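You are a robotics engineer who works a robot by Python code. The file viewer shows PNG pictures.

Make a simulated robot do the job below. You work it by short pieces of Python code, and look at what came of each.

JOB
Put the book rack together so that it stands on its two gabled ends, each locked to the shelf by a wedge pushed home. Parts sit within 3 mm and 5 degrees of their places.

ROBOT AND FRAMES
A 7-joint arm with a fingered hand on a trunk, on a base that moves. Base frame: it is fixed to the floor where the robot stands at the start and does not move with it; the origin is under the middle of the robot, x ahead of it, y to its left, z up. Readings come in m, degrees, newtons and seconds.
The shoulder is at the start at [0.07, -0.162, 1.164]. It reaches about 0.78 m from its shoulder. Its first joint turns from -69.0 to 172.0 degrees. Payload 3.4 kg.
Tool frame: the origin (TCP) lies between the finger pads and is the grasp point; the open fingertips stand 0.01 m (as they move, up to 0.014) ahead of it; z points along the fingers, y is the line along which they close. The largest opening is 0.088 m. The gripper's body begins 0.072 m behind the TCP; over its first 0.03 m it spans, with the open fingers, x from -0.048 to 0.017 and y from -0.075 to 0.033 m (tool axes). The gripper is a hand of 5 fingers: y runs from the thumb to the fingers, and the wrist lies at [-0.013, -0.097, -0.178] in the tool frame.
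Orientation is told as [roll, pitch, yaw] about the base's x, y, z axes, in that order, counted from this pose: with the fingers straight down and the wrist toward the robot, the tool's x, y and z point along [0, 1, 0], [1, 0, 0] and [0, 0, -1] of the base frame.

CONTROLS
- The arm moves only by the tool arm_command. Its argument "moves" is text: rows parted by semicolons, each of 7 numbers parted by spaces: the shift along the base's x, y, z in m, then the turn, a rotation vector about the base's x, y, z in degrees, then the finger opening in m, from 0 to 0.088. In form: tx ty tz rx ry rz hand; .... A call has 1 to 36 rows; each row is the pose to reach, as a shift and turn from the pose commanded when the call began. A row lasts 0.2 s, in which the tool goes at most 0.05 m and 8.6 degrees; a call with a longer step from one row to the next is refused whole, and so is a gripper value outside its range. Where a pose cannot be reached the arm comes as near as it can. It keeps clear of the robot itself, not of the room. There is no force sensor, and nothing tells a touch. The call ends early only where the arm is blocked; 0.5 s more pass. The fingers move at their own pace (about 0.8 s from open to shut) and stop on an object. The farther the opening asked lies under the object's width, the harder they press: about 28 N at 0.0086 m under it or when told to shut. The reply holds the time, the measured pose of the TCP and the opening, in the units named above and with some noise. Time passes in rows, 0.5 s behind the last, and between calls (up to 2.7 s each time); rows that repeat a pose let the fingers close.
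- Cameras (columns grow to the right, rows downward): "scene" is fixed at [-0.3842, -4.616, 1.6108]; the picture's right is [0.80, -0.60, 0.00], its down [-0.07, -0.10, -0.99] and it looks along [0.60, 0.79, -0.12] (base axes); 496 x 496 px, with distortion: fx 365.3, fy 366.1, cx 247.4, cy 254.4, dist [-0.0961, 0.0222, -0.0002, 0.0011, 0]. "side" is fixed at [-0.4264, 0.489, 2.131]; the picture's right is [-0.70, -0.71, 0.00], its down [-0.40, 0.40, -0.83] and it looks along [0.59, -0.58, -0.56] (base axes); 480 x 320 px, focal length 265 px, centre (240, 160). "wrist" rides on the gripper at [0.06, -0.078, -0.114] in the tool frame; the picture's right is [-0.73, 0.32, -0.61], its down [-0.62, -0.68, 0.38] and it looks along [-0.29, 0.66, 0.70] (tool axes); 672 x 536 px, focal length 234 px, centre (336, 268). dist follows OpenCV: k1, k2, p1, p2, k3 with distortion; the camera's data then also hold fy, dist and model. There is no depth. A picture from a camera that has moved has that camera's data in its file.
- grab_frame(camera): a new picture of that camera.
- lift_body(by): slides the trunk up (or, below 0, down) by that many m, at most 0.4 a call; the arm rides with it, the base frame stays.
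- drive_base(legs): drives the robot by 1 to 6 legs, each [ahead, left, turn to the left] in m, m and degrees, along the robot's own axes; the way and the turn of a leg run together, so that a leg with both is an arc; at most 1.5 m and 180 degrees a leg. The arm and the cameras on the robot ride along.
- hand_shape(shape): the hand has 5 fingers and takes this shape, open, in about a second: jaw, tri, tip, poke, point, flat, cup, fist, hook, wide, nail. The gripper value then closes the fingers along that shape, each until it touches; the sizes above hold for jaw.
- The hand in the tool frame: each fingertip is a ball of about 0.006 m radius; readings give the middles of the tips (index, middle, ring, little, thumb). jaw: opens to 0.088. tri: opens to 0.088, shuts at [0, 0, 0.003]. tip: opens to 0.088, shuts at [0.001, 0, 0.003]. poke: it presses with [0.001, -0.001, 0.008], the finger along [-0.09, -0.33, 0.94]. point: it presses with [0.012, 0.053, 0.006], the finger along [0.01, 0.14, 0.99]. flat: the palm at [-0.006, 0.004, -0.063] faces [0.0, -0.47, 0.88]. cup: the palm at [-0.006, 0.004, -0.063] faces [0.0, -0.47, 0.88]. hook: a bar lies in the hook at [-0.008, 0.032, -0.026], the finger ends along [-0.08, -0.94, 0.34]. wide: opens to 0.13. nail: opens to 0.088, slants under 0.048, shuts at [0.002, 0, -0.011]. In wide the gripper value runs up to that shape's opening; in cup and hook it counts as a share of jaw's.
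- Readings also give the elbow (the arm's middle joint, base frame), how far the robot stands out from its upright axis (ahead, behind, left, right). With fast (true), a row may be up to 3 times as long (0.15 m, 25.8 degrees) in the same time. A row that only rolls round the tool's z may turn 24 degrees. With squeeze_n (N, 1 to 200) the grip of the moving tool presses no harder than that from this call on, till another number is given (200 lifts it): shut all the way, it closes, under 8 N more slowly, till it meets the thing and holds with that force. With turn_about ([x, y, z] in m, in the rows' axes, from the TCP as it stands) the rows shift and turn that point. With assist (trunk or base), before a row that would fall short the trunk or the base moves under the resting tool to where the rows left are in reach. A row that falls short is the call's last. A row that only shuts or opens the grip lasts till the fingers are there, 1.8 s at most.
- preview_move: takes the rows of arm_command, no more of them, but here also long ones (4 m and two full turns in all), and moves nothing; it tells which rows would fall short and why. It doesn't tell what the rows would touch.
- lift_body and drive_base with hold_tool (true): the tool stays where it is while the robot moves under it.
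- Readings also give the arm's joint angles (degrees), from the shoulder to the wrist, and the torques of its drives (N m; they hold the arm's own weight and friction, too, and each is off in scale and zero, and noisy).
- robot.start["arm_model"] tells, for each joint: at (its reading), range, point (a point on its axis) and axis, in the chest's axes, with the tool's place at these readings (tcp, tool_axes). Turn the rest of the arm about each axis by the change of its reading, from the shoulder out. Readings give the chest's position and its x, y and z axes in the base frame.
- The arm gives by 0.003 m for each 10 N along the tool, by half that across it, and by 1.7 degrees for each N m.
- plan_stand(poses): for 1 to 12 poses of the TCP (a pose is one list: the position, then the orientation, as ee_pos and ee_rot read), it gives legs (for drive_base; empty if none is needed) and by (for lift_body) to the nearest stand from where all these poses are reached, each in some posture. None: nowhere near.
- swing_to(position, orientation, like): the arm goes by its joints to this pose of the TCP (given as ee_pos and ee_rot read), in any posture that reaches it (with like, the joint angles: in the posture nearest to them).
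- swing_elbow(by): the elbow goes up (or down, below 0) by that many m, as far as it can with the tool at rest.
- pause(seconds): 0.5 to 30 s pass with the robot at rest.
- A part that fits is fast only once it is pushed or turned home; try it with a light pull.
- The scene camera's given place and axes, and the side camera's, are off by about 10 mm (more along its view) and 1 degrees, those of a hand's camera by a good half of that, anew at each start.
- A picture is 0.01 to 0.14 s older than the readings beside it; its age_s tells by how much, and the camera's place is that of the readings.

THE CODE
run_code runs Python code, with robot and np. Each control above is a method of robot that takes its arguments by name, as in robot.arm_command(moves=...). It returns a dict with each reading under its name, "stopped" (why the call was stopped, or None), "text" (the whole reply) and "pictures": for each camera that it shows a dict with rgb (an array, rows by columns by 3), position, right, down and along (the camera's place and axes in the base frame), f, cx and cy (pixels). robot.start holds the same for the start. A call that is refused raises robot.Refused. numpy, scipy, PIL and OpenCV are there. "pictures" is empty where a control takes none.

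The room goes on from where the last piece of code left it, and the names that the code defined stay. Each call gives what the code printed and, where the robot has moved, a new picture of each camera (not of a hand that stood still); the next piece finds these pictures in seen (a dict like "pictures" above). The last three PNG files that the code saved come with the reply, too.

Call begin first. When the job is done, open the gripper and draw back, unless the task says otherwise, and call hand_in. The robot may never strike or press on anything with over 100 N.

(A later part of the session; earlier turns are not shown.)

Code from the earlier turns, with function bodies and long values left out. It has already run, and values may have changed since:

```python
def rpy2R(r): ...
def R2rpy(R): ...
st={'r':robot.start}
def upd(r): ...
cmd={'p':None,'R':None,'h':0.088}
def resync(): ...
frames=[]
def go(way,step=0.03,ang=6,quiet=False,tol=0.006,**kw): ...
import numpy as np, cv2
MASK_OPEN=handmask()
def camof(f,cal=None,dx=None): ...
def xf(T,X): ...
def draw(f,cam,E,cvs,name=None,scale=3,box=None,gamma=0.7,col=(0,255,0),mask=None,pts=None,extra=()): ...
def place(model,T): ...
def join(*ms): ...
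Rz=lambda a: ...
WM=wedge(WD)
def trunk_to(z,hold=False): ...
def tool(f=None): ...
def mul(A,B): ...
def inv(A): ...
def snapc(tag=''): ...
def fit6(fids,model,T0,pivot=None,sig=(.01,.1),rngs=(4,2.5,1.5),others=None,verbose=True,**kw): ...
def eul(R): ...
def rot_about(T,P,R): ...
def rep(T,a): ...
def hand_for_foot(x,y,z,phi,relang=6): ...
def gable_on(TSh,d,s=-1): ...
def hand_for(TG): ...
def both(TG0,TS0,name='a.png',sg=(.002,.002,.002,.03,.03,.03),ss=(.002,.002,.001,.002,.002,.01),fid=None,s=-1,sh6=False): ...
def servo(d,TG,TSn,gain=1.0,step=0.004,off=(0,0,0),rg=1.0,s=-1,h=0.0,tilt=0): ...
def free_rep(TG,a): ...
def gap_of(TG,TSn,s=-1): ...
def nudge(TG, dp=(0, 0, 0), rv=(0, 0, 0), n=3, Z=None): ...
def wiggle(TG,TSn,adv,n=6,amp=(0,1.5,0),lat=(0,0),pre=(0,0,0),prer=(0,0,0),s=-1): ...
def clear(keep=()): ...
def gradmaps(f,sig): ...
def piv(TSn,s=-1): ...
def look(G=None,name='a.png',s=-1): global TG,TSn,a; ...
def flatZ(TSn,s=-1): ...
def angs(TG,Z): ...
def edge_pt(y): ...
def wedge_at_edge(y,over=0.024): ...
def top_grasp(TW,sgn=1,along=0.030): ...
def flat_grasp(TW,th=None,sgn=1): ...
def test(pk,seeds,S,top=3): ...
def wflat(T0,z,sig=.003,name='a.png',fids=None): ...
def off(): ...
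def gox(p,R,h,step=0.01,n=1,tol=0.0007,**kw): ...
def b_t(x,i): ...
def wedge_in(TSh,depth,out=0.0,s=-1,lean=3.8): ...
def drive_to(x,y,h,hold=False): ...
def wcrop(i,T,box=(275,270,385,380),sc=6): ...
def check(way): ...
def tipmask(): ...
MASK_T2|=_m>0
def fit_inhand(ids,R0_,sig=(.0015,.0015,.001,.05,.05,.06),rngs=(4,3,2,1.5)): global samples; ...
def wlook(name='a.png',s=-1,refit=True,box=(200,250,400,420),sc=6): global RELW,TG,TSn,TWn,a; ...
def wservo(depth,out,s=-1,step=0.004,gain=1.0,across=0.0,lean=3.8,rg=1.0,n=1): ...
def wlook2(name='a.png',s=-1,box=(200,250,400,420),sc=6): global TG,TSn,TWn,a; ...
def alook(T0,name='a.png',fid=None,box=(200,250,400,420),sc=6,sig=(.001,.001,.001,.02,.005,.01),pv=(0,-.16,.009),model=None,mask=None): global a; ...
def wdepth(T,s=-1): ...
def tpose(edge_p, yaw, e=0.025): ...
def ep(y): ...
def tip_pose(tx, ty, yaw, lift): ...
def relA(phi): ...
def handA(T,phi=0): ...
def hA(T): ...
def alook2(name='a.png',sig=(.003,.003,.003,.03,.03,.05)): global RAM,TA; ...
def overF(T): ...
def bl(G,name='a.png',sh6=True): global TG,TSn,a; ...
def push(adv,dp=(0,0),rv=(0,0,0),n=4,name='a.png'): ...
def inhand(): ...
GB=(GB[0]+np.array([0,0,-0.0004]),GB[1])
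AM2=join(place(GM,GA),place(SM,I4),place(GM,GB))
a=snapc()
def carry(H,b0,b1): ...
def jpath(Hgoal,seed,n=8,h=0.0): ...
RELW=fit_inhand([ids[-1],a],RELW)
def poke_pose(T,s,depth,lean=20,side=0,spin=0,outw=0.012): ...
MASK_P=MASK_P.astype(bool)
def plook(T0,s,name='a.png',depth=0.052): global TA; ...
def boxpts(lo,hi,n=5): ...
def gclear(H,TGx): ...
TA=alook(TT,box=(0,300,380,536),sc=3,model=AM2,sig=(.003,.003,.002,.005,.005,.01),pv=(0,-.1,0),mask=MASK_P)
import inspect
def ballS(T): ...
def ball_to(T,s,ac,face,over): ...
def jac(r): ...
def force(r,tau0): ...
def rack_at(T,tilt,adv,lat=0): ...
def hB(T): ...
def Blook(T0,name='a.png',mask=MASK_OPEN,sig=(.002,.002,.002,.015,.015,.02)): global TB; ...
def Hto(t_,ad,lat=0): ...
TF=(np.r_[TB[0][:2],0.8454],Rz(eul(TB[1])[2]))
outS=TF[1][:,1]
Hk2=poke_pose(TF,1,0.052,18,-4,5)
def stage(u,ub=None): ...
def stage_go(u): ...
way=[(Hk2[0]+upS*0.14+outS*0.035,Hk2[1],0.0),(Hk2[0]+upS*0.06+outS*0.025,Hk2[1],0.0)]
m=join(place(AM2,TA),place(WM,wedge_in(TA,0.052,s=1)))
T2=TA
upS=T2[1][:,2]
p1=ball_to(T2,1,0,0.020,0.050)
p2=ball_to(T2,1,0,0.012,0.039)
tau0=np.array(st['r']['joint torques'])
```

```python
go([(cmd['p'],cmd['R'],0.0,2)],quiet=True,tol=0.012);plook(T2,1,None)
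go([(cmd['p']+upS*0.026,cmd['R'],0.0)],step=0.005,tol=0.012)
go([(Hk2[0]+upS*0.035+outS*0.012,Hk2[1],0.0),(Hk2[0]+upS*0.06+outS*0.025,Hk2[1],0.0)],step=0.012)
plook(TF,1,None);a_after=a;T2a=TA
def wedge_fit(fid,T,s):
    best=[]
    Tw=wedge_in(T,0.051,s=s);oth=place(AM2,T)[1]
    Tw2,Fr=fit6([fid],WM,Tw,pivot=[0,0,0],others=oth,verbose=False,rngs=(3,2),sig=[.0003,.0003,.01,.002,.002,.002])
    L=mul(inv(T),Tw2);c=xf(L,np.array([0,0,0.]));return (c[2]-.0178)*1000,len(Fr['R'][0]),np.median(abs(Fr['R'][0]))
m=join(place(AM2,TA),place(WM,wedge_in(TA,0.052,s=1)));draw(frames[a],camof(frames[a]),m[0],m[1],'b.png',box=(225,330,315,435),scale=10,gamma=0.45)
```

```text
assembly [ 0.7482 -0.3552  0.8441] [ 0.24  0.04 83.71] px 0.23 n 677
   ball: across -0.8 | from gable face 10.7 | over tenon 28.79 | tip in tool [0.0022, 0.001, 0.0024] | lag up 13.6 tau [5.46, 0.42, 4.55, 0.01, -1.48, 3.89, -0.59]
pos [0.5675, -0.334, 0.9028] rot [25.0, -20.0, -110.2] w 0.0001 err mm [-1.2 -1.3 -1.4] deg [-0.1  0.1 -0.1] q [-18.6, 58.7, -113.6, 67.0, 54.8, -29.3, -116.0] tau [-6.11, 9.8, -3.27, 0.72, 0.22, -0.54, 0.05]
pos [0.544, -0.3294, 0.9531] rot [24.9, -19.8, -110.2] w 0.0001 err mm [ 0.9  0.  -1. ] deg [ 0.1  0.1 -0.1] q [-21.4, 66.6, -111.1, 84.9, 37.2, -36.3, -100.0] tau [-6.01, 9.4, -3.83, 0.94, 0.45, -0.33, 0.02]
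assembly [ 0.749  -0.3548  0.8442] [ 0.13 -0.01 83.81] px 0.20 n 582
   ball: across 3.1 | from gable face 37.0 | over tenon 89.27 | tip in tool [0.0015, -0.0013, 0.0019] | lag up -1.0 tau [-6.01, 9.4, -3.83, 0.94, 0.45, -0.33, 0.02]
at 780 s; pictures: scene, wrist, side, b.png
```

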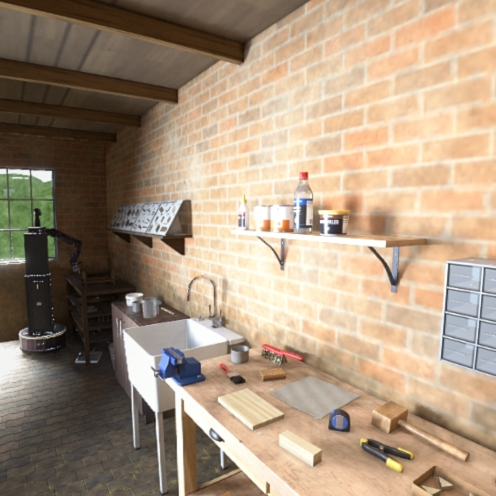

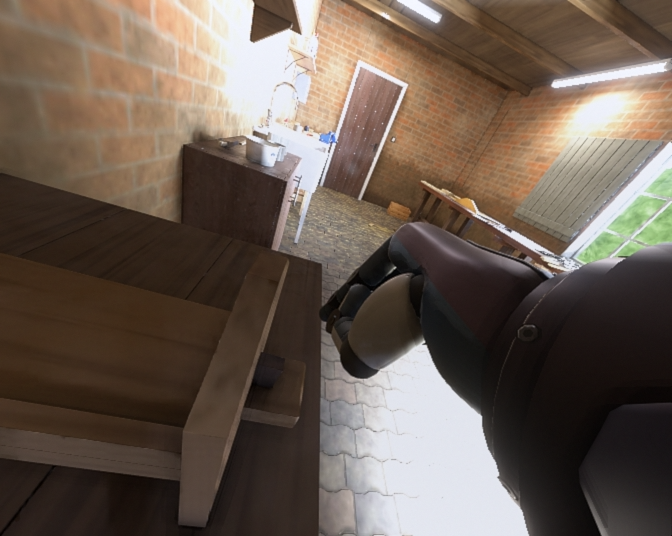

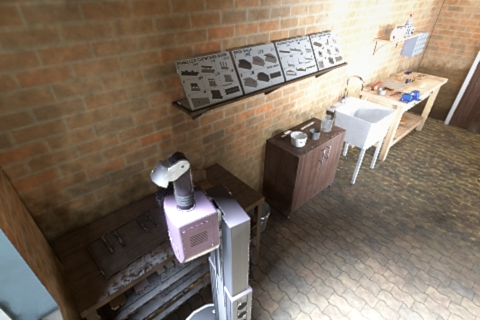

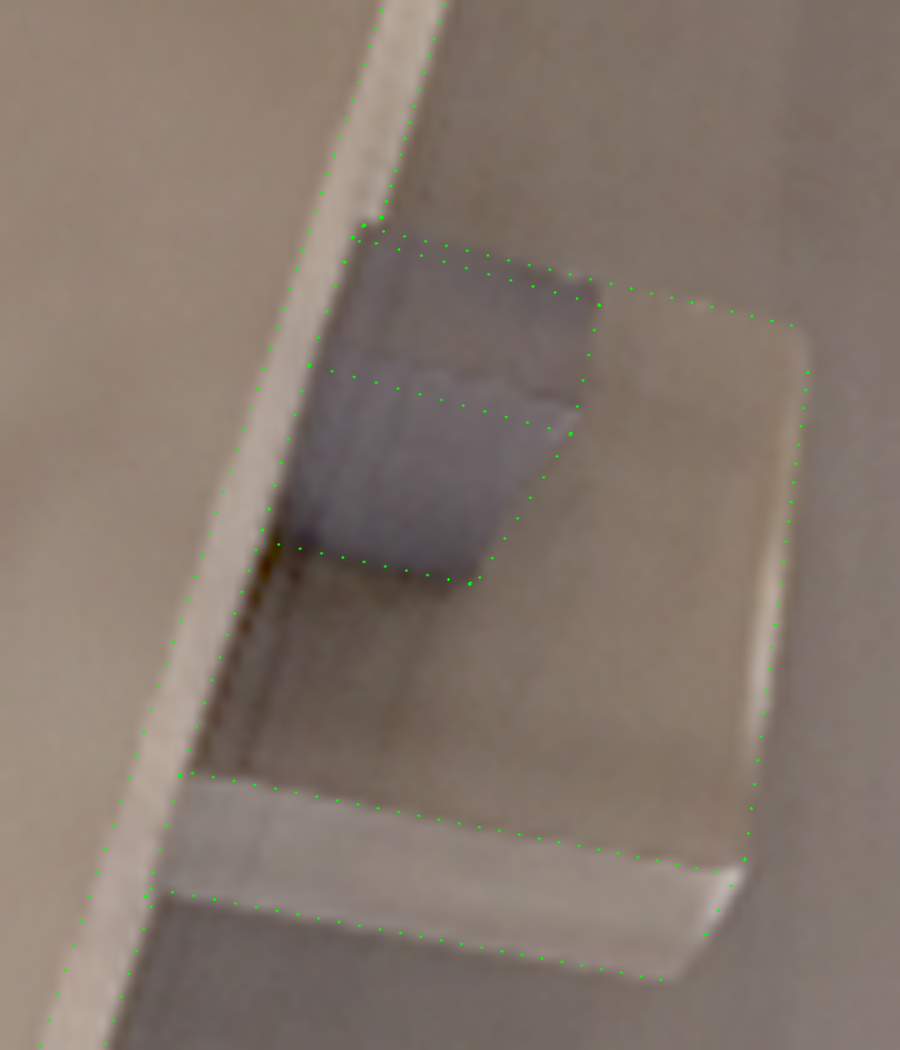

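```python
go([(Hk2[0]+upS*0.14+outS*0.04,Hk2[1],0.0)],step=0.02)
TF=(np.array([0.7488,-0.3547,0.8448]),Rz(83.8))
print('RELW',np.round(RELW[0],4),eul(RELW[1]));print(np.round(RELW[1],2))
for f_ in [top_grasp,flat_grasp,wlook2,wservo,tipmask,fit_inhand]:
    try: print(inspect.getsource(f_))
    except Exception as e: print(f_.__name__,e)
Hw=mul(wedge_in(TF,0.051,s=1),inv(RELW));print(Hw[0],R2rpy(Hw[1]),xf(inv(TF),Hw[0]),gclear(Hw,mul(TF,GB)))
print('poke',Hk2[0],R2rpy(Hk2[1]))
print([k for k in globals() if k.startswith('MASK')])
```

```text
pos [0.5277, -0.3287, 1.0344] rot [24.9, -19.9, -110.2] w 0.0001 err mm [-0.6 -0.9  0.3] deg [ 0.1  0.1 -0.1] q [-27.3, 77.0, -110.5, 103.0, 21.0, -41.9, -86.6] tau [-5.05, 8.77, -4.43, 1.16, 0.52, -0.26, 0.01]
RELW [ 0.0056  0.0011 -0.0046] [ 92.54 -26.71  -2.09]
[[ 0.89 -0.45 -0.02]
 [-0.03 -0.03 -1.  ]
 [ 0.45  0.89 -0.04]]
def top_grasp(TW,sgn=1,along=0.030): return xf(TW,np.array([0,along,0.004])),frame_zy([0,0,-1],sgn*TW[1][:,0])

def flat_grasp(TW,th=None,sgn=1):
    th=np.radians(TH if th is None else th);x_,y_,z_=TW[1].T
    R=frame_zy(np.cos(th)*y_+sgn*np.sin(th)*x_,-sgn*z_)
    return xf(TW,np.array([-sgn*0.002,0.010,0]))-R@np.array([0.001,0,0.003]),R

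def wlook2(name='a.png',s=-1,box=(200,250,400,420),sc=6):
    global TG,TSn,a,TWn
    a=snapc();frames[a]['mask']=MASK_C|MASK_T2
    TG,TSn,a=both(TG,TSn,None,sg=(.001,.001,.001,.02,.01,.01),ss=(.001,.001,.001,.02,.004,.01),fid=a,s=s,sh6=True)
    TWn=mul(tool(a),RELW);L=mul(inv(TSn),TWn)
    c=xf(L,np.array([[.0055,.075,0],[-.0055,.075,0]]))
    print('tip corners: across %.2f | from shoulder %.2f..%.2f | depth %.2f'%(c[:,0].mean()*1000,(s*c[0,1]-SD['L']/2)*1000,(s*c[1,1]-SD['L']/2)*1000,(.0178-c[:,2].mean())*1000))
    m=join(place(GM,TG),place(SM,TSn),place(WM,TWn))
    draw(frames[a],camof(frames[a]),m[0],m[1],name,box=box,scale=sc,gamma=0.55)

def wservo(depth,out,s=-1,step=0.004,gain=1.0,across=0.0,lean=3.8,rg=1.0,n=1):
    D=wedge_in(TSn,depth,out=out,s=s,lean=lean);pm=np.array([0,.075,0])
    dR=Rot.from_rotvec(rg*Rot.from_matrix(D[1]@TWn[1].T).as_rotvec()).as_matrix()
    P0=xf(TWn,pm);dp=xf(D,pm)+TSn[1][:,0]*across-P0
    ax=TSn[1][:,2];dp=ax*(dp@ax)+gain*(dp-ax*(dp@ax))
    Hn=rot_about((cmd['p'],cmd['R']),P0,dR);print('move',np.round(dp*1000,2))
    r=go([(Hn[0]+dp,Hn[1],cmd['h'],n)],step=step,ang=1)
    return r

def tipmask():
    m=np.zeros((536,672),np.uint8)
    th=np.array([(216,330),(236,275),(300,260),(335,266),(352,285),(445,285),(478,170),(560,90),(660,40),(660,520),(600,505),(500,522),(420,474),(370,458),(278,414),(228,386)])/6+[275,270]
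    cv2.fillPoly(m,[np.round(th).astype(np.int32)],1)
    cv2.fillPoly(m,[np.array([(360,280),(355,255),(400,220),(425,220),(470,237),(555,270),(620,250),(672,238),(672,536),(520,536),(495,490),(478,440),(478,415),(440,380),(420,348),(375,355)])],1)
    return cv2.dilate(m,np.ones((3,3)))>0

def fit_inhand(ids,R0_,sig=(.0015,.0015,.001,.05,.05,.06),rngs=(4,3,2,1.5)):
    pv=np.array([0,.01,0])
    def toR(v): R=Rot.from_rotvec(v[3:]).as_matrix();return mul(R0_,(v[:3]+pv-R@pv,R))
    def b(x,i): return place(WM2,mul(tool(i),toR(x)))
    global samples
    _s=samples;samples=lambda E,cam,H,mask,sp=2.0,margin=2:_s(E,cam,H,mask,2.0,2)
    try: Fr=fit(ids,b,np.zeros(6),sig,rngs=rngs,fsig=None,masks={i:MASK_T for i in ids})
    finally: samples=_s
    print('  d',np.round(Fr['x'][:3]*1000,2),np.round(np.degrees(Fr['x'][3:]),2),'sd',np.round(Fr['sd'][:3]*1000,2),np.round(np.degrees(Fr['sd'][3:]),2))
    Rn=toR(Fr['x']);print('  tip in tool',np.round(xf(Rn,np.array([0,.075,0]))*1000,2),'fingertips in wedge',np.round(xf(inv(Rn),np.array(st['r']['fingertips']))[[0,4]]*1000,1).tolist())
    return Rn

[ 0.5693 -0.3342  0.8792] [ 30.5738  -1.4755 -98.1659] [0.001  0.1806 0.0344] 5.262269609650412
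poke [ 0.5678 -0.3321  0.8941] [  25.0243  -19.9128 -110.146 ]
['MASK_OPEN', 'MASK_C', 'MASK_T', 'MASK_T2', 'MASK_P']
at 782 s; pictures: scene, wrist, side
```

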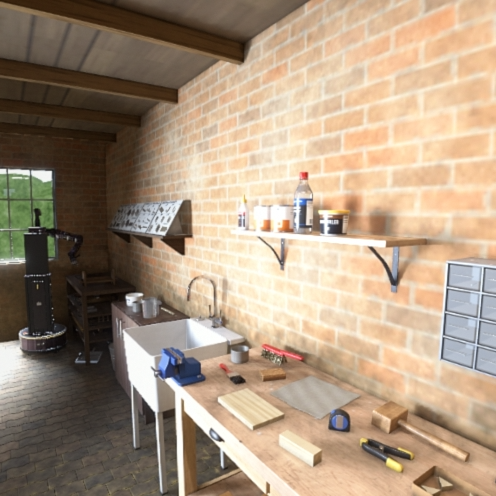

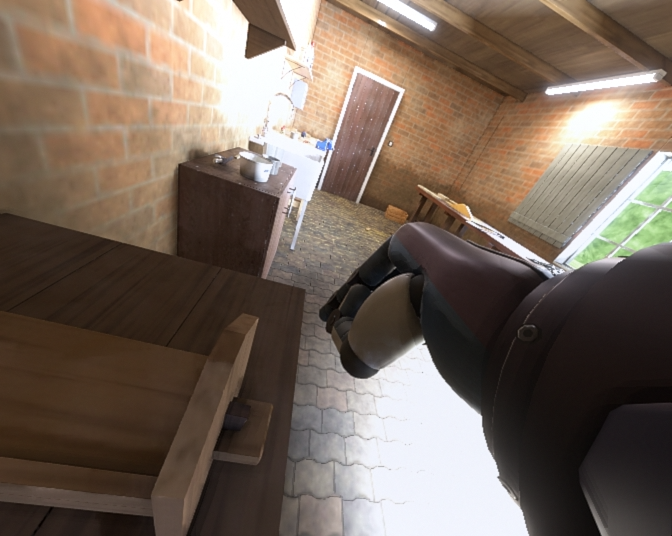

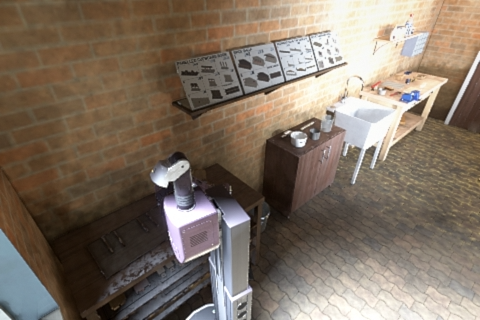

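```python
go([(cmd['p']+outS*0.015+[0,0,0.01],cmd['R'],0.0)],quiet=True)
r=upd(robot.hand_shape(shape='tip'));resync()
Rw=TF[1]@np.stack([[0,-np.cos(np.radians(30)),np.sin(np.radians(30))],[-1.,0,0],[0,-np.sin(np.radians(30)),-np.cos(np.radians(30))]],1)
print(np.round(TF[1].T@Hw[1],2));print(np.round(TF[1].T@Rw,2),np.linalg.det(Rw))
go([(cmd['p'],cmd['R'],0.035,4)]);print(st['r']['fingertips'])
```

```text
[[-0.02 -1.   -0.04]
 [-0.86  0.03 -0.51]
 [ 0.51  0.03 -0.86]]
[[ 0.   -1.    0.  ]
 [-0.87 -0.   -0.5 ]
 [ 0.5   0.   -0.87]] 0.9999999999999996
pos [0.5139, -0.3257, 1.0435] rot [24.9, -19.9, -110.2] w 0.0343 err mm [0. 0. 0.] deg [0. 0. 0.] q [-28.5, 77.1, -110.5, 106.5, 18.2, -44.9, -83.6] tau [-5.58, 8.81, -4.57, 1.27, 0.52, -0.24, 0.03]
[[0.0002, 0.0229, 0.0025], [-0.0072, -0.003, -0.039], [-0.0211, -0.006, -0.0467], [-0.0311, -0.0065, -0.0518], [0.0, -0.0237, 0.002]]
at 786 s; pictures: scene, wrist, side
```

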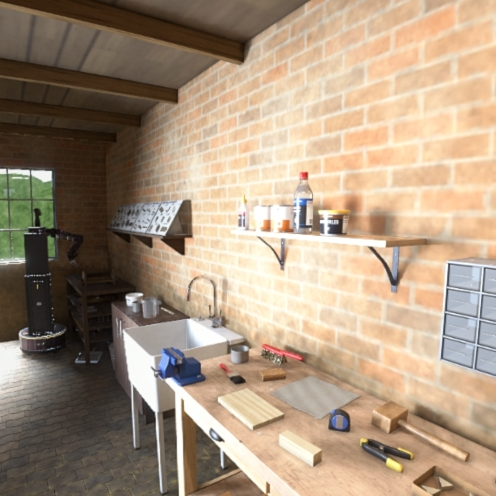

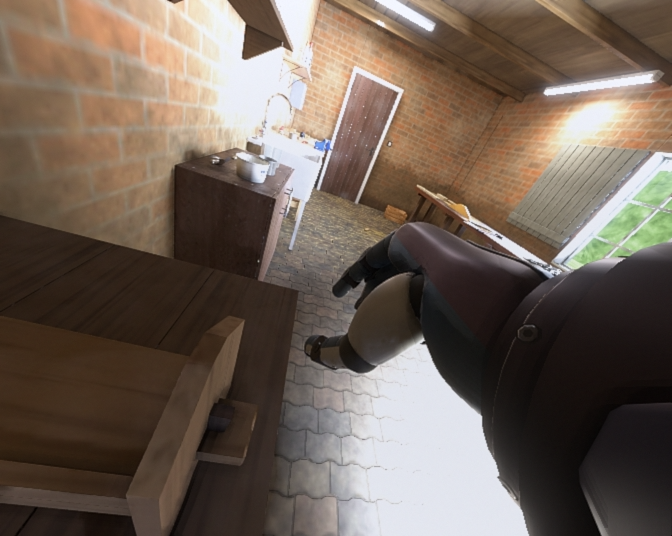

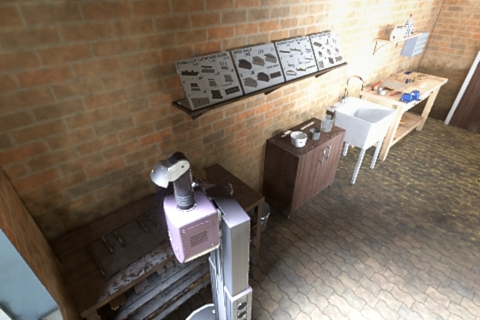

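```python
PW=np.array([0,0.1678+0.0125,0.0178+0.017])
Hp=(xf(TF,PW),Rw)
way=[(Hp[0]+upS*0.08+outS*0.04,Rw,0.032),(Hp[0]+upS*0.022+outS*0.014,Rw,0.032)]
check(way+[(Hp[0],Rw,0.032)])
go(way,step=0.015)
def tlook(name='a.png',s=1):
    global TA
    TA=alook(TF,None,mask=MASK_P|MASK_T2|MASK_OPEN,model=AM2,pv=(0,s*.16,.009),sig=(.0015,.0015,.002,.01,.005,.01))
    L=xf(mul(inv(TA),tool(a)),np.array(st['r']['fingertips'])[[0,4]]);L[:,1]=s*L[:,1]-.1678;L[:,2]-=.0178
    print('   tips (across, from face, over tenon)',np.round(L*1000,1).tolist(),'w',st['r']['width'],'feet z',np.round(xf(TA,np.array([[0,-.159,-.0454],[0,.159,-.0454]]))[:,2],4),'lag',np.round((np.array(st['r']['ee_pos'])-cmd['p'])*1000,1))
    if name:
        m=join(place(AM2,TA),place(WM,wedge_in(TA,0.050,s=s)));draw(frames[a],camof(frames[a]),m[0],m[1],name,box=(230,250,390,420),scale=6,gamma=0.45)
tlook()
```

```text
[ 0.18  0.1  75.1   1.39] margin 25 elbow z 1.22 [ -29.   77. -109.  106.   19.  -44.  -85.] [ -32.   51. -105.   60.   -2.  -38.  -66.]
[[ -29.   77. -109.  106.   19.  -44.  -85.]
 [ -32.   69. -108.   98.    3.  -50.  -70.]
 [ -36.   60. -107.   86.   -9.  -56.  -59.]
 [ -34.   57. -107.   78.   -6.  -50.  -61.]
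 [ -33.   54. -106.   69.   -4.  -44.  -64.]
 [ -32.   51. -105.   60.   -2.  -38.  -66.]]
every row is in reach
pos [0.5553, -0.3341, 0.9005] rot [30.0, 0.1, -96.3] w 0.0328 err mm [-0.4 -0.4 -1.1] deg [ 0.1 -0.  -0.1] q [-34.0, 54.1, -104.4, 69.2, -4.1, -44.5, -64.1] tau [-7.39, 7.92, -3.58, 0.88, 0.53, -0.24, 0.0]
assembly [ 0.7489 -0.3536  0.8452] [ 0.08  0.07 83.97] px 0.16 n 569
   tips (across, from face, over tenon) [[-23.4, 25.1, 34.9], [21.6, 24.6, 34.5]] w 0.0328 feet z [0.7996 0.8   ] lag [-0.4 -0.4 -1.1]
at 788 s; pictures: scene, wrist, side, a.png
```

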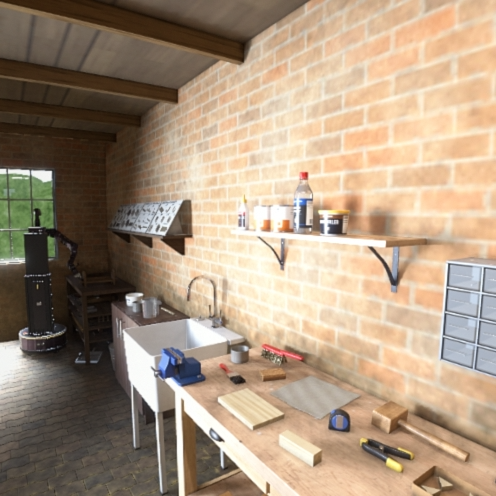

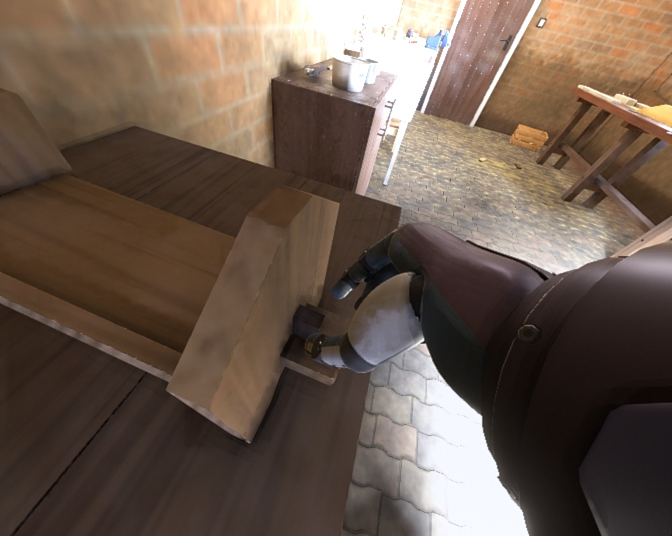

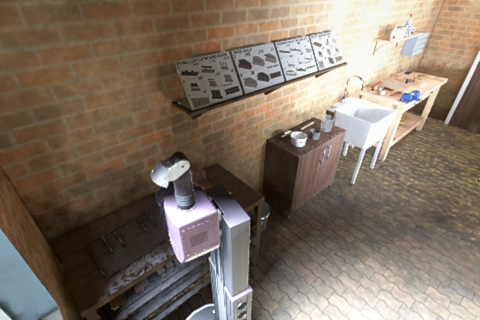

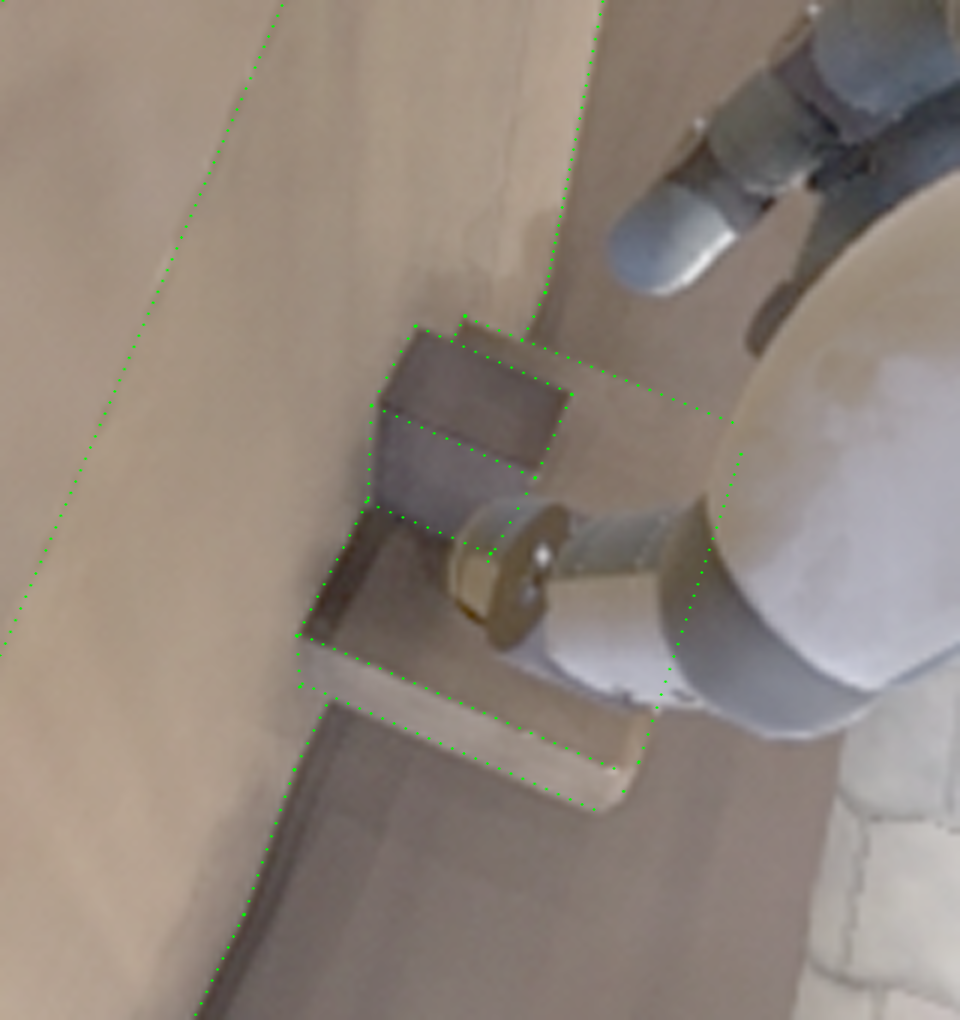

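```python
go([(cmd['p']+TA[1]@np.array([0.0008,-0.0138,-0.0200]),cmd['R'],0.032)],step=0.005,quiet=True);tlook(None)
go([(cmd['p'],cmd['R'],0.02,2)],quiet=True)
go([(cmd['p'],cmd['R'],0.0,4)],squeeze_n=10,quiet=True);tlook('a.png')
tau0=np.array(st['r']['joint torques']);P_grip=cmd['p'].copy()
```

```text
assembly [ 0.7494 -0.3538  0.8452] [ 0.07 -0.03 83.95] px 0.17 n 564
   tips (across, from face, over tenon) [[-22.8, 12.1, 15.3], [22.2, 11.6, 14.8]] w 0.0328 feet z [0.7996 0.8   ] lag [-0.2 -0.6 -1. ]
assembly [ 0.7494 -0.3543  0.8454] [ 0.11 -0.01 83.95] px 0.17 n 566
   tips (across, from face, over tenon) [[-9.5, 10.3, 14.6], [9.0, 11.8, 15.7]] w 0.0071 feet z [0.7997 0.8004] lag [ 0.  -1.5 -1.3]
at 793 s; pictures: scene, wrist, side, a.png
```

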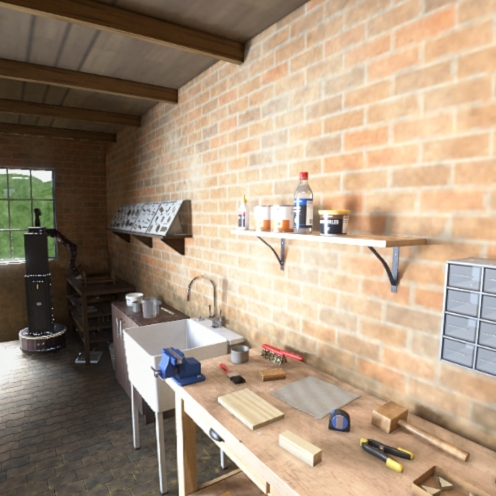

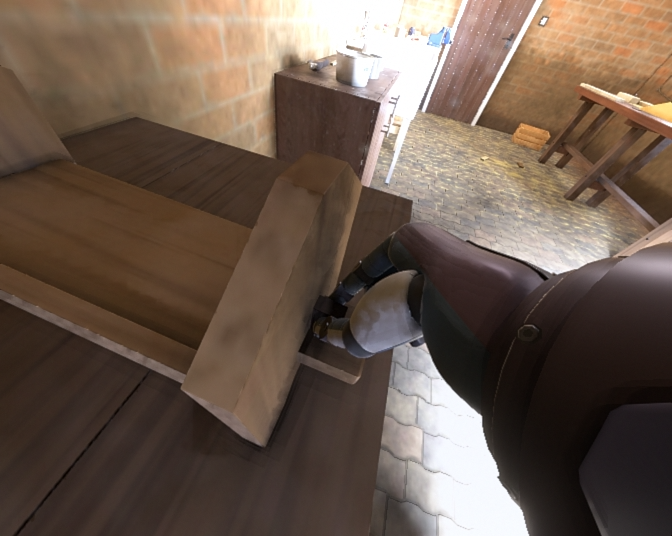

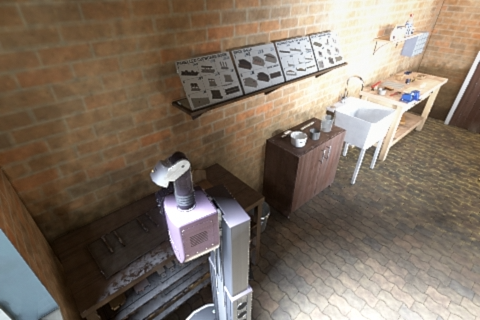

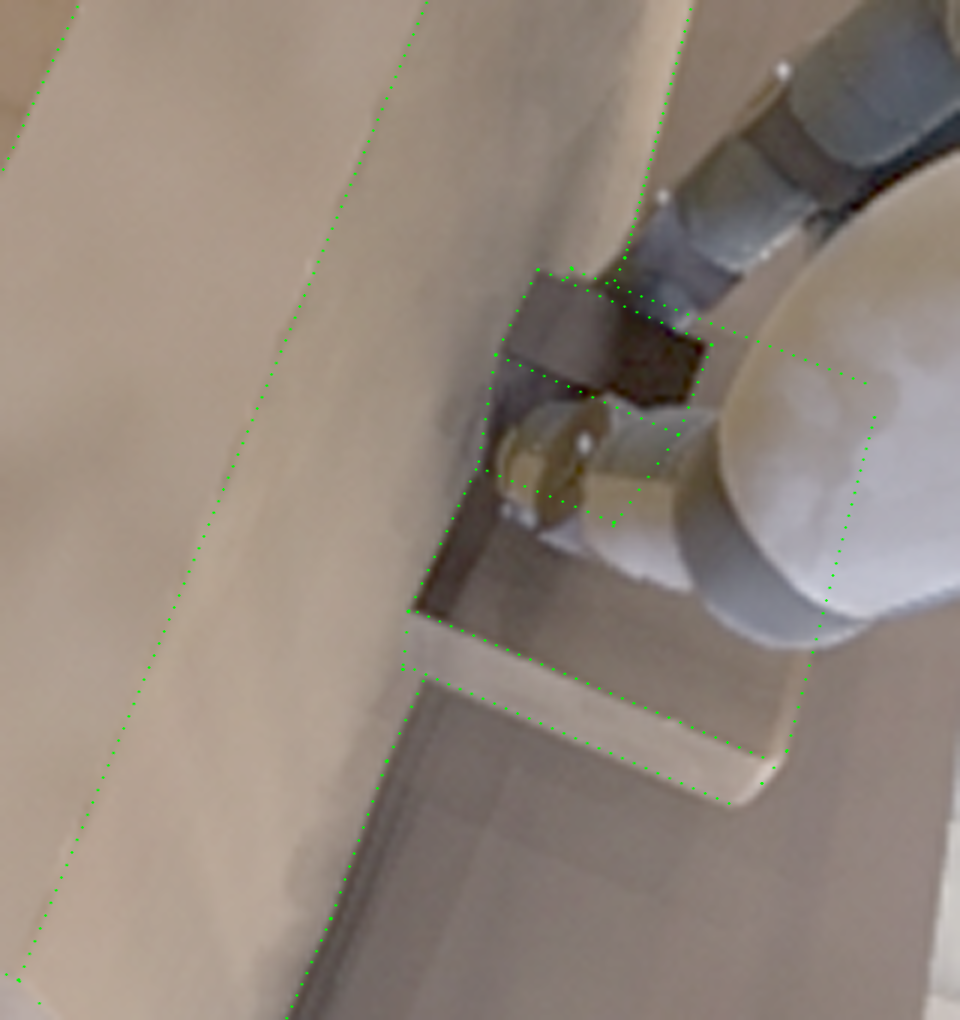

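```python
for k in range(3):
    go([(cmd['p']+upS*0.002,cmd['R'],0.0,2)],step=0.002,quiet=True);tlook('a.png' if k==2 else None)
    print('   F',np.round(force(st['r'],tau0),1))
```

```text
assembly [ 0.7491 -0.3537  0.8458] [ 0.04 -0.01 83.88] px 0.18 n 566
   tips (across, from face, over tenon) [[-9.4, 10.1, 15.1], [9.0, 11.7, 16.1]] w 0.007 feet z [0.8003 0.8005] lag [ 0.6 -0.5 -3. ]
   F [-1.3  1.1 -2.2]
assembly [ 0.7488 -0.3534  0.8456] [ 0.3   0.05 83.83] px 0.16 n 557
   tips (across, from face, over tenon) [[-9.6, 9.9, 15.7], [9.1, 12.4, 15.3]] w 0.0067 feet z [0.7994 0.801 ] lag [-0.3 -0.9 -3.6]
   F [ 0.8 -0.5 -5.4]
assembly [ 0.7494 -0.354   0.8473] [ 0.51  0.09 83.89] px 0.17 n 567
   tips (across, from face, over tenon) [[-9.7, 10.1, 16.4], [9.0, 12.5, 16.0]] w 0.0067 feet z [0.8004 0.8033] lag [ 0.4 -1.5 -2.2]
   F [ 1.1  0.1 -5.5]
at 795 s; pictures: scene, wrist, side, a.png
```

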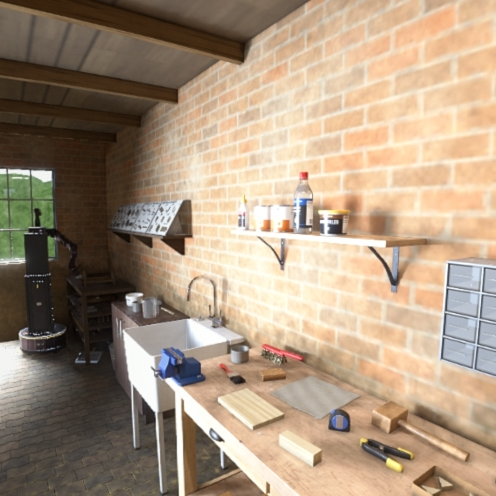

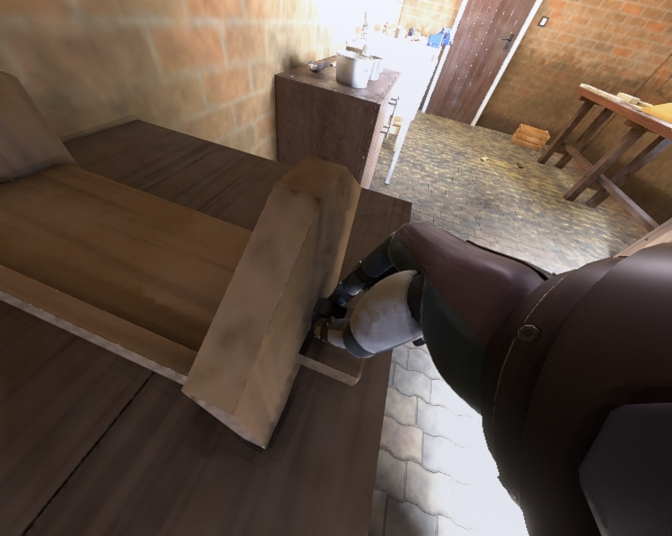

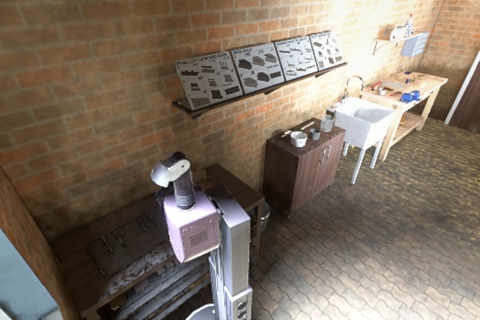

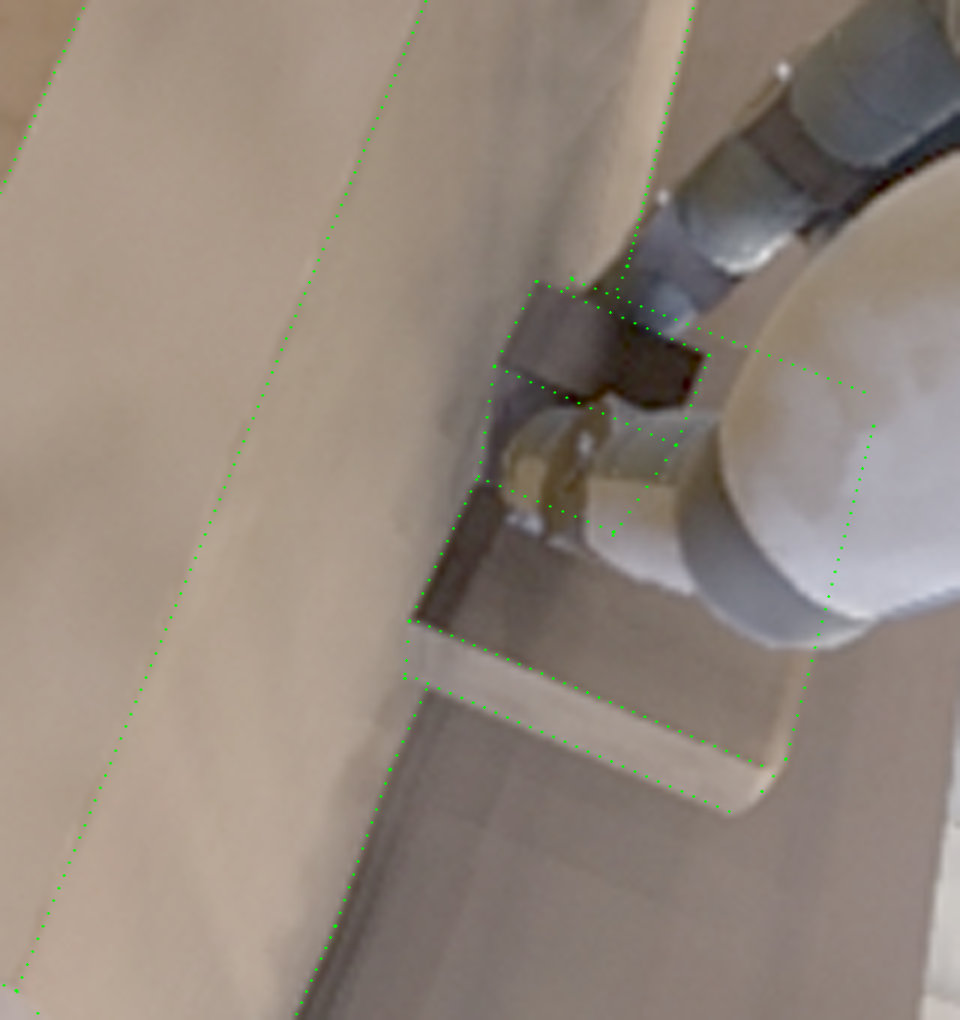

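```python
go([(P_grip,cmd['R'],0.0,2)],step=0.0015,quiet=True);tlook(None)
go([(cmd['p'],cmd['R'],0.032,4)],squeeze_n=200,quiet=True);tlook(None)
go([(Hp[0]+upS*0.022+outS*0.016,Rw,0.032)],step=0.006,quiet=True);tlook('a.png')
TGb,TSb,_=both(mul(TA,GB),TA,None,sg=(.001,.001,.001,.02,.01,.01),ss=(.001,.001,.001,.02,.004,.01),fid=a,s=1,sh6=True)
```

```text
assembly [ 0.7503 -0.3543  0.8457] [ 0.03  0.08 83.83] px 0.16 n 564
   tips (across, from face, over tenon) [[-9.6, 10.5, 16.3], [8.8, 11.6, 16.3]] w 0.0067 feet z [0.8003 0.8004] lag [ 0.9 -1.3  0.6]
assembly [ 0.7498 -0.3539  0.8453] [ 0.04 -0.01 83.88] px 0.18 n 570
   tips (across, from face, over tenon) [[-22.7, 10.7, 13.6], [22.5, 10.7, 14.8]] w 0.0294 feet z [0.7998 0.8   ] lag [ 0.8 -0.7 -0.4]
assembly [ 0.7497 -0.354   0.8448] [-0.02  0.1  83.82] px 0.15 n 569
   tips (across, from face, over tenon) [[-23.3, 27.3, 34.5], [21.9, 27.3, 35.8]] w 0.0294 feet z [0.7995 0.7994] lag [-0.3 -0.5 -0.9]
fit px 0.16/0.07 n 262/283 | mortise off: across -0.27 up -0.23 gap 0.37 mm | tilt(top inward+) -0.07 yaw 0.04 roll -0.26 | shelf [ 0.7501 -0.354   0.8449] [-0.03 -0.06 83.76] sd [0.07 0.12 0.09] [0.15 1.01 0.55]
at 800 s; pictures: scene, wrist, side, a.png
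```

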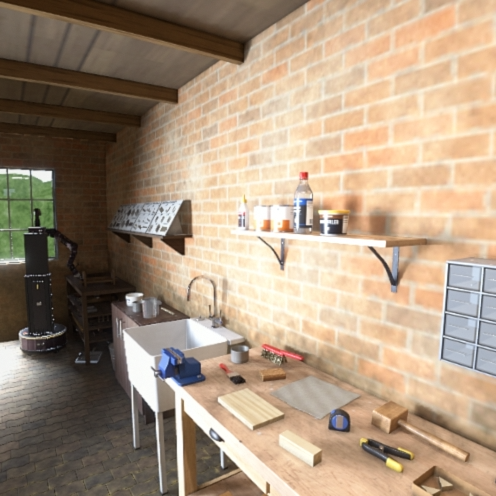

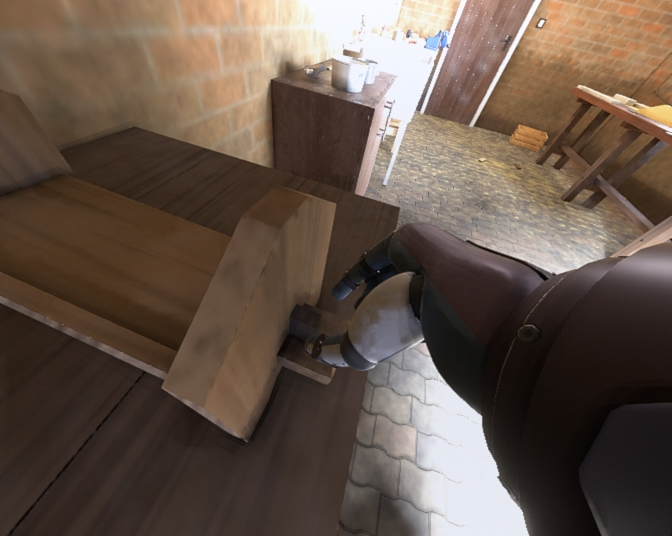

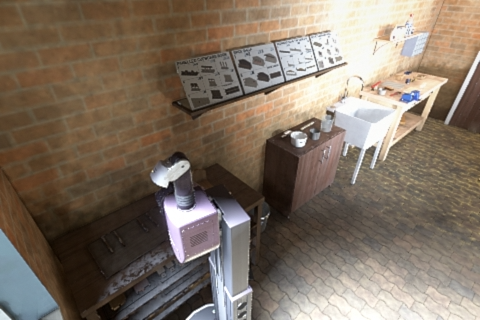

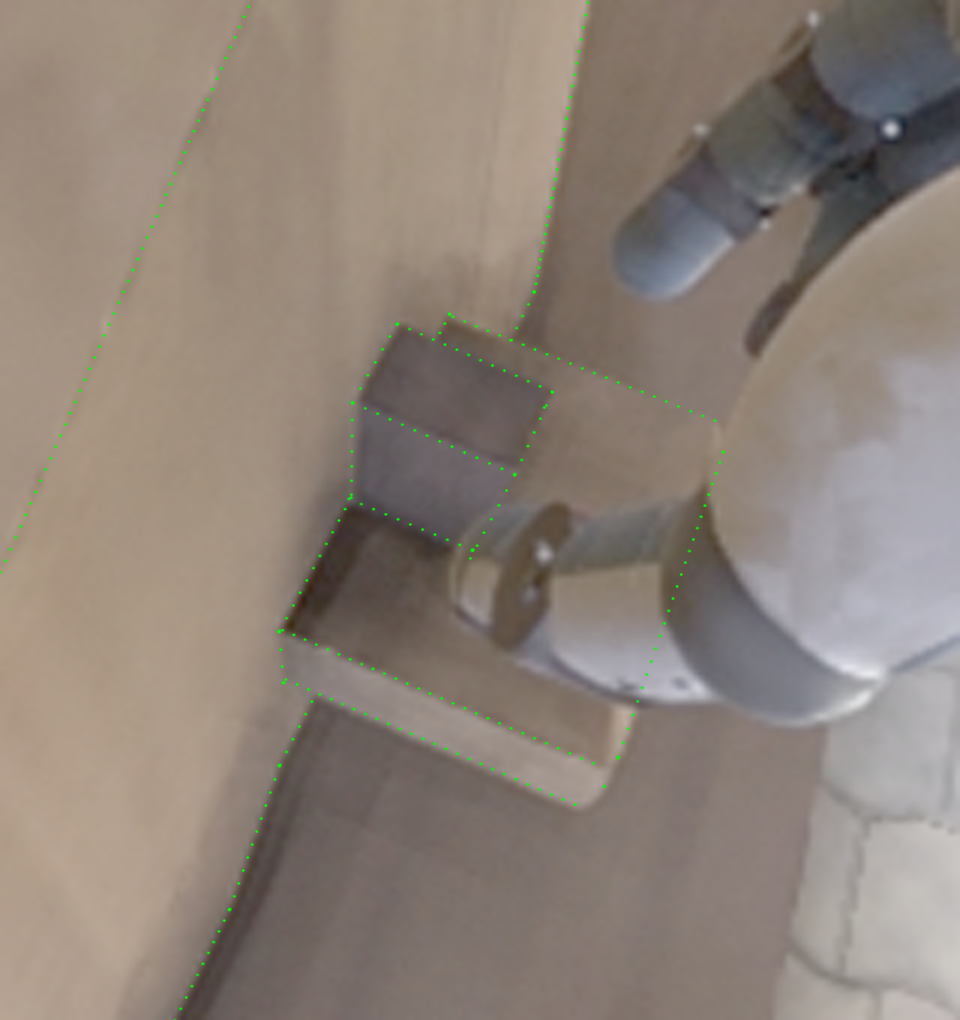

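```python
go([(Hp[0]+upS*0.08+outS*0.045,Rw,0.032),(Hp[0]+upS*0.17+outS*0.05,Rw,0.032)],step=0.02)
for rp,P_ in (([0,0,-96],[0.87,-0.18,0.99]),([10,0,-80],[0.88,-0.18,0.99]),([15,0,-96],[0.90,-0.17,1.0])):
    way=[(np.array([0.58,-0.20,1.06]),rpy2R([20,0,-96]),0.032),(np.array([0.75,-0.17,1.05]),rpy2R(rp),0.032),(np.array(P_),rpy2R(rp),0.032)]
    print(rp,'cam',np.round(xf(way[-1][:2],np.array([0.06,-0.078,-0.114])),3));check(way)
```

```text
pos [0.5193, -0.3311, 1.05] rot [30.1, -0.1, -96.4] w 0.0291 err mm [-0.9 -1.2  0.4] deg [-0.1 -0.1 -0.2] q [-45.3, 68.7, -106.9, 102.2, -18.5, -67.0, -53.5] tau [-7.59, 6.15, -4.84, 0.96, 0.61, -0.07, 0.01]
[0, 0, -96] cam [ 0.938 -0.109  1.104]
[ 0.18  0.1  75.1   1.39] margin -99 elbow z 1.25 [ -41.   69. -112.  102.  -18.  -67.  -52.] [-17.  67. -74.   2. -38.  63. -87.]
[[ -41.   69. -112.  102.  -18.  -67.  -52.]
 [ -36.   78. -112.  111.  -18.  -63.  -59.]
 [ -31.   87. -111.  119.  -16.  -57.  -67.]
 [ -26.   97. -107.  124.   -9.  -49.  -79.]
 [ -24.  103. -104.  117.   -5.  -32.  -86.]
 [ -26.  105.  -98.  108.    4.  -16.  -98.]
 [ -43.  106.  -83.   96.   13.    0. -105.]
 [ -45.  104.  -78.   82.  -10.   17.  -85.]
 [ -33.   97.  -82.   66.  -25.   28.  -75.]
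 [ -25.   86.  -83.   41.  -28.   42.  -78.]
 [ -17.   67.  -74.    2.  -38.   63.  -87.]]
would fall short: row 10 (row 10: the arm is stretched; short by 0.023 m and 0.0 degrees; the last pose is in reach with the trunk moved by -0.1 m; with assist the robot looks for a place from which the rows are in reach)
[10, 0, -80] cam [ 0.905 -0.096  1.113]
[ 0.18  0.1  75.1   1.39] margin 14 elbow z 1.30 [ -41.   69. -112.  102.  -18.  -67.  -52.] [-32.  79. -72.  34. -36.  26. -82.]
[[ -41.   69. -112.  102.  -18.  -67.  -52.]
 [ -36.   78. -112.  111.  -18.  -63.  -59.]
 [ -31.   87. -111.  119.  -16.  -57.  -67.]
 [ -26.   97. -107.  124.   -9.  -49.  -79.]
 [ -24.  101. -105.  119.   -7.  -40.  -86.]
 [ -23.  104. -103.  112.   -5.  -31.  -93.]
 [ -23.  105. -100.  104.   -1.  -22. -101.]
 [ -26.  105.  -95.   95.    3.  -13. -109.]
 [ -41.  100.  -80.   81.   15.   -4. -118.]
 [ -47.   92.  -69.   63.  -39.    9.  -68.]
 [ -32.   79.  -72.   34.  -36.   26.  -82.]]
every row is in reach
[15, 0, -96] cam [ 0.936 -0.095  1.126]
[ 0.18  0.1  75.1   1.39] margin -99 elbow z 1.30 [ -41.   69. -112.  102.  -18.  -67.  -52.] [ -66.  104.  -59.   82.   27.    3. -107.]
[[ -41.   69. -112.  102.  -18.  -67.  -52.]
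 [ -36.   78. -112.  111.  -18.  -63.  -59.]
 [ -31.   87. -111.  119.  -16.  -57.  -67.]
 [ -26.   97. -107.  124.   -9.  -49.  -79.]
 [ -24.  101. -105.  119.   -4.  -38.  -85.]
 [ -23.  104. -101.  112.    3.  -27.  -93.]
 [ -27.  105.  -94.  103.   15.  -17. -105.]
 [ -41.  105.  -81.   94.   34.   -7. -121.]
 [ -66.  104.  -59.   82.   27.    3. -107.]]
would fall short: row 11 (row 11: the arm is stretched; short by 0.004 m and 0.0 degrees; the last pose is in reach with the trunk moved by -0.05 m; with assist the robot looks for a place from which the rows are in reach)
at 802 s; pictures: scene, wrist, side
```

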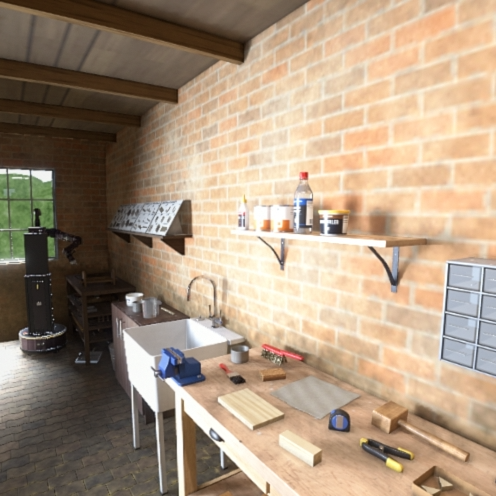

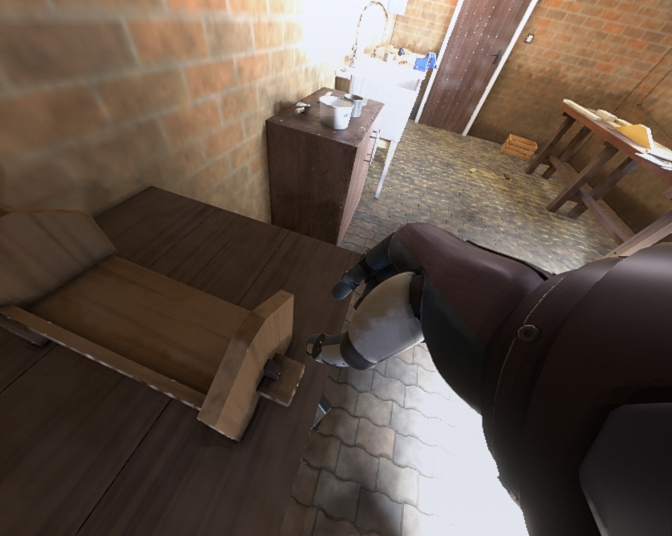

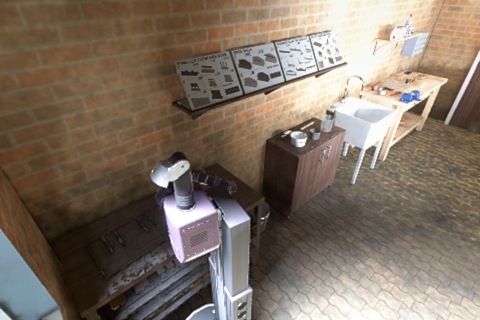

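```python
go([(np.array([0.58,-0.20,1.07]),rpy2R([20,0,-96]),0.032),(np.array([0.72,-0.16,1.09]),rpy2R([10,0,-96]),0.032)],step=0.03)
trunk_to(1.27)
TA=alook(TF,'a.png',mask=MASK_P|MASK_T2|MASK_OPEN,model=AM2,pv=(0,0,.009),sig=(.002,.002,.002,.01,.005,.01),box=(40,60,480,460),sc=2.3)
way=[(np.array([0.885,-0.18,0.96]),rpy2R([5,0,-96]),0.032)]
print('cam',np.round(xf(way[-1][:2],np.array([0.06,-0.078,-0.114])),3));check(way)
```

```text
pos [0.7188, -0.1616, 1.0886] rot [10.5, 0.3, -96.1] w 0.0291 err mm [-1.2 -1.6 -1.4] deg [ 0.2 -0.5 -0.1] q [-37.9, 113.0, -88.8, 104.2, -8.5, -5.1, -82.0] tau [-0.8, 9.71, -3.76, -0.81, 0.07, -0.16, 0.03]
t 807.3 pos [0.7201, -0.1613, 0.968] rot [10.5, 0.3, -96.1] w 0.0291 stopped None 
  q [-37.6, 113.1, -88.9, 104.1, -7.0, -5.0, -83.5] tau [-0.85, 9.79, -3.31, -1.44, 0.19, -0.17, 0.06] elbow [0.6529, 0.1035, 1.3446] base [0.1823, 0.0971, 75.1]
assembly [ 0.7503 -0.3543  0.8459] [-0.02 -0.04 83.7 ] px 0.19 n 383
cam [ 0.943 -0.108  1.079]
[ 0.18  0.1  75.1   1.27] margin 11 elbow z 1.23 [-37. 113. -89. 103.  -1.  -4. -90.] [-22.  87. -94.  26. -13.  52. -88.]
[[-37. 113. -89. 103.  -1.  -4. -90.]
 [-39. 110. -87.  91.  -4.   7. -87.]
 [-34. 106. -88.  77. -12.  18. -81.]
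 [-26. 100. -91.  59. -17.  32. -81.]
 [-22.  87. -94.  26. -13.  52. -88.]]
every row is in reach
at 807 s; pictures: scene, wrist, side, a.png
```

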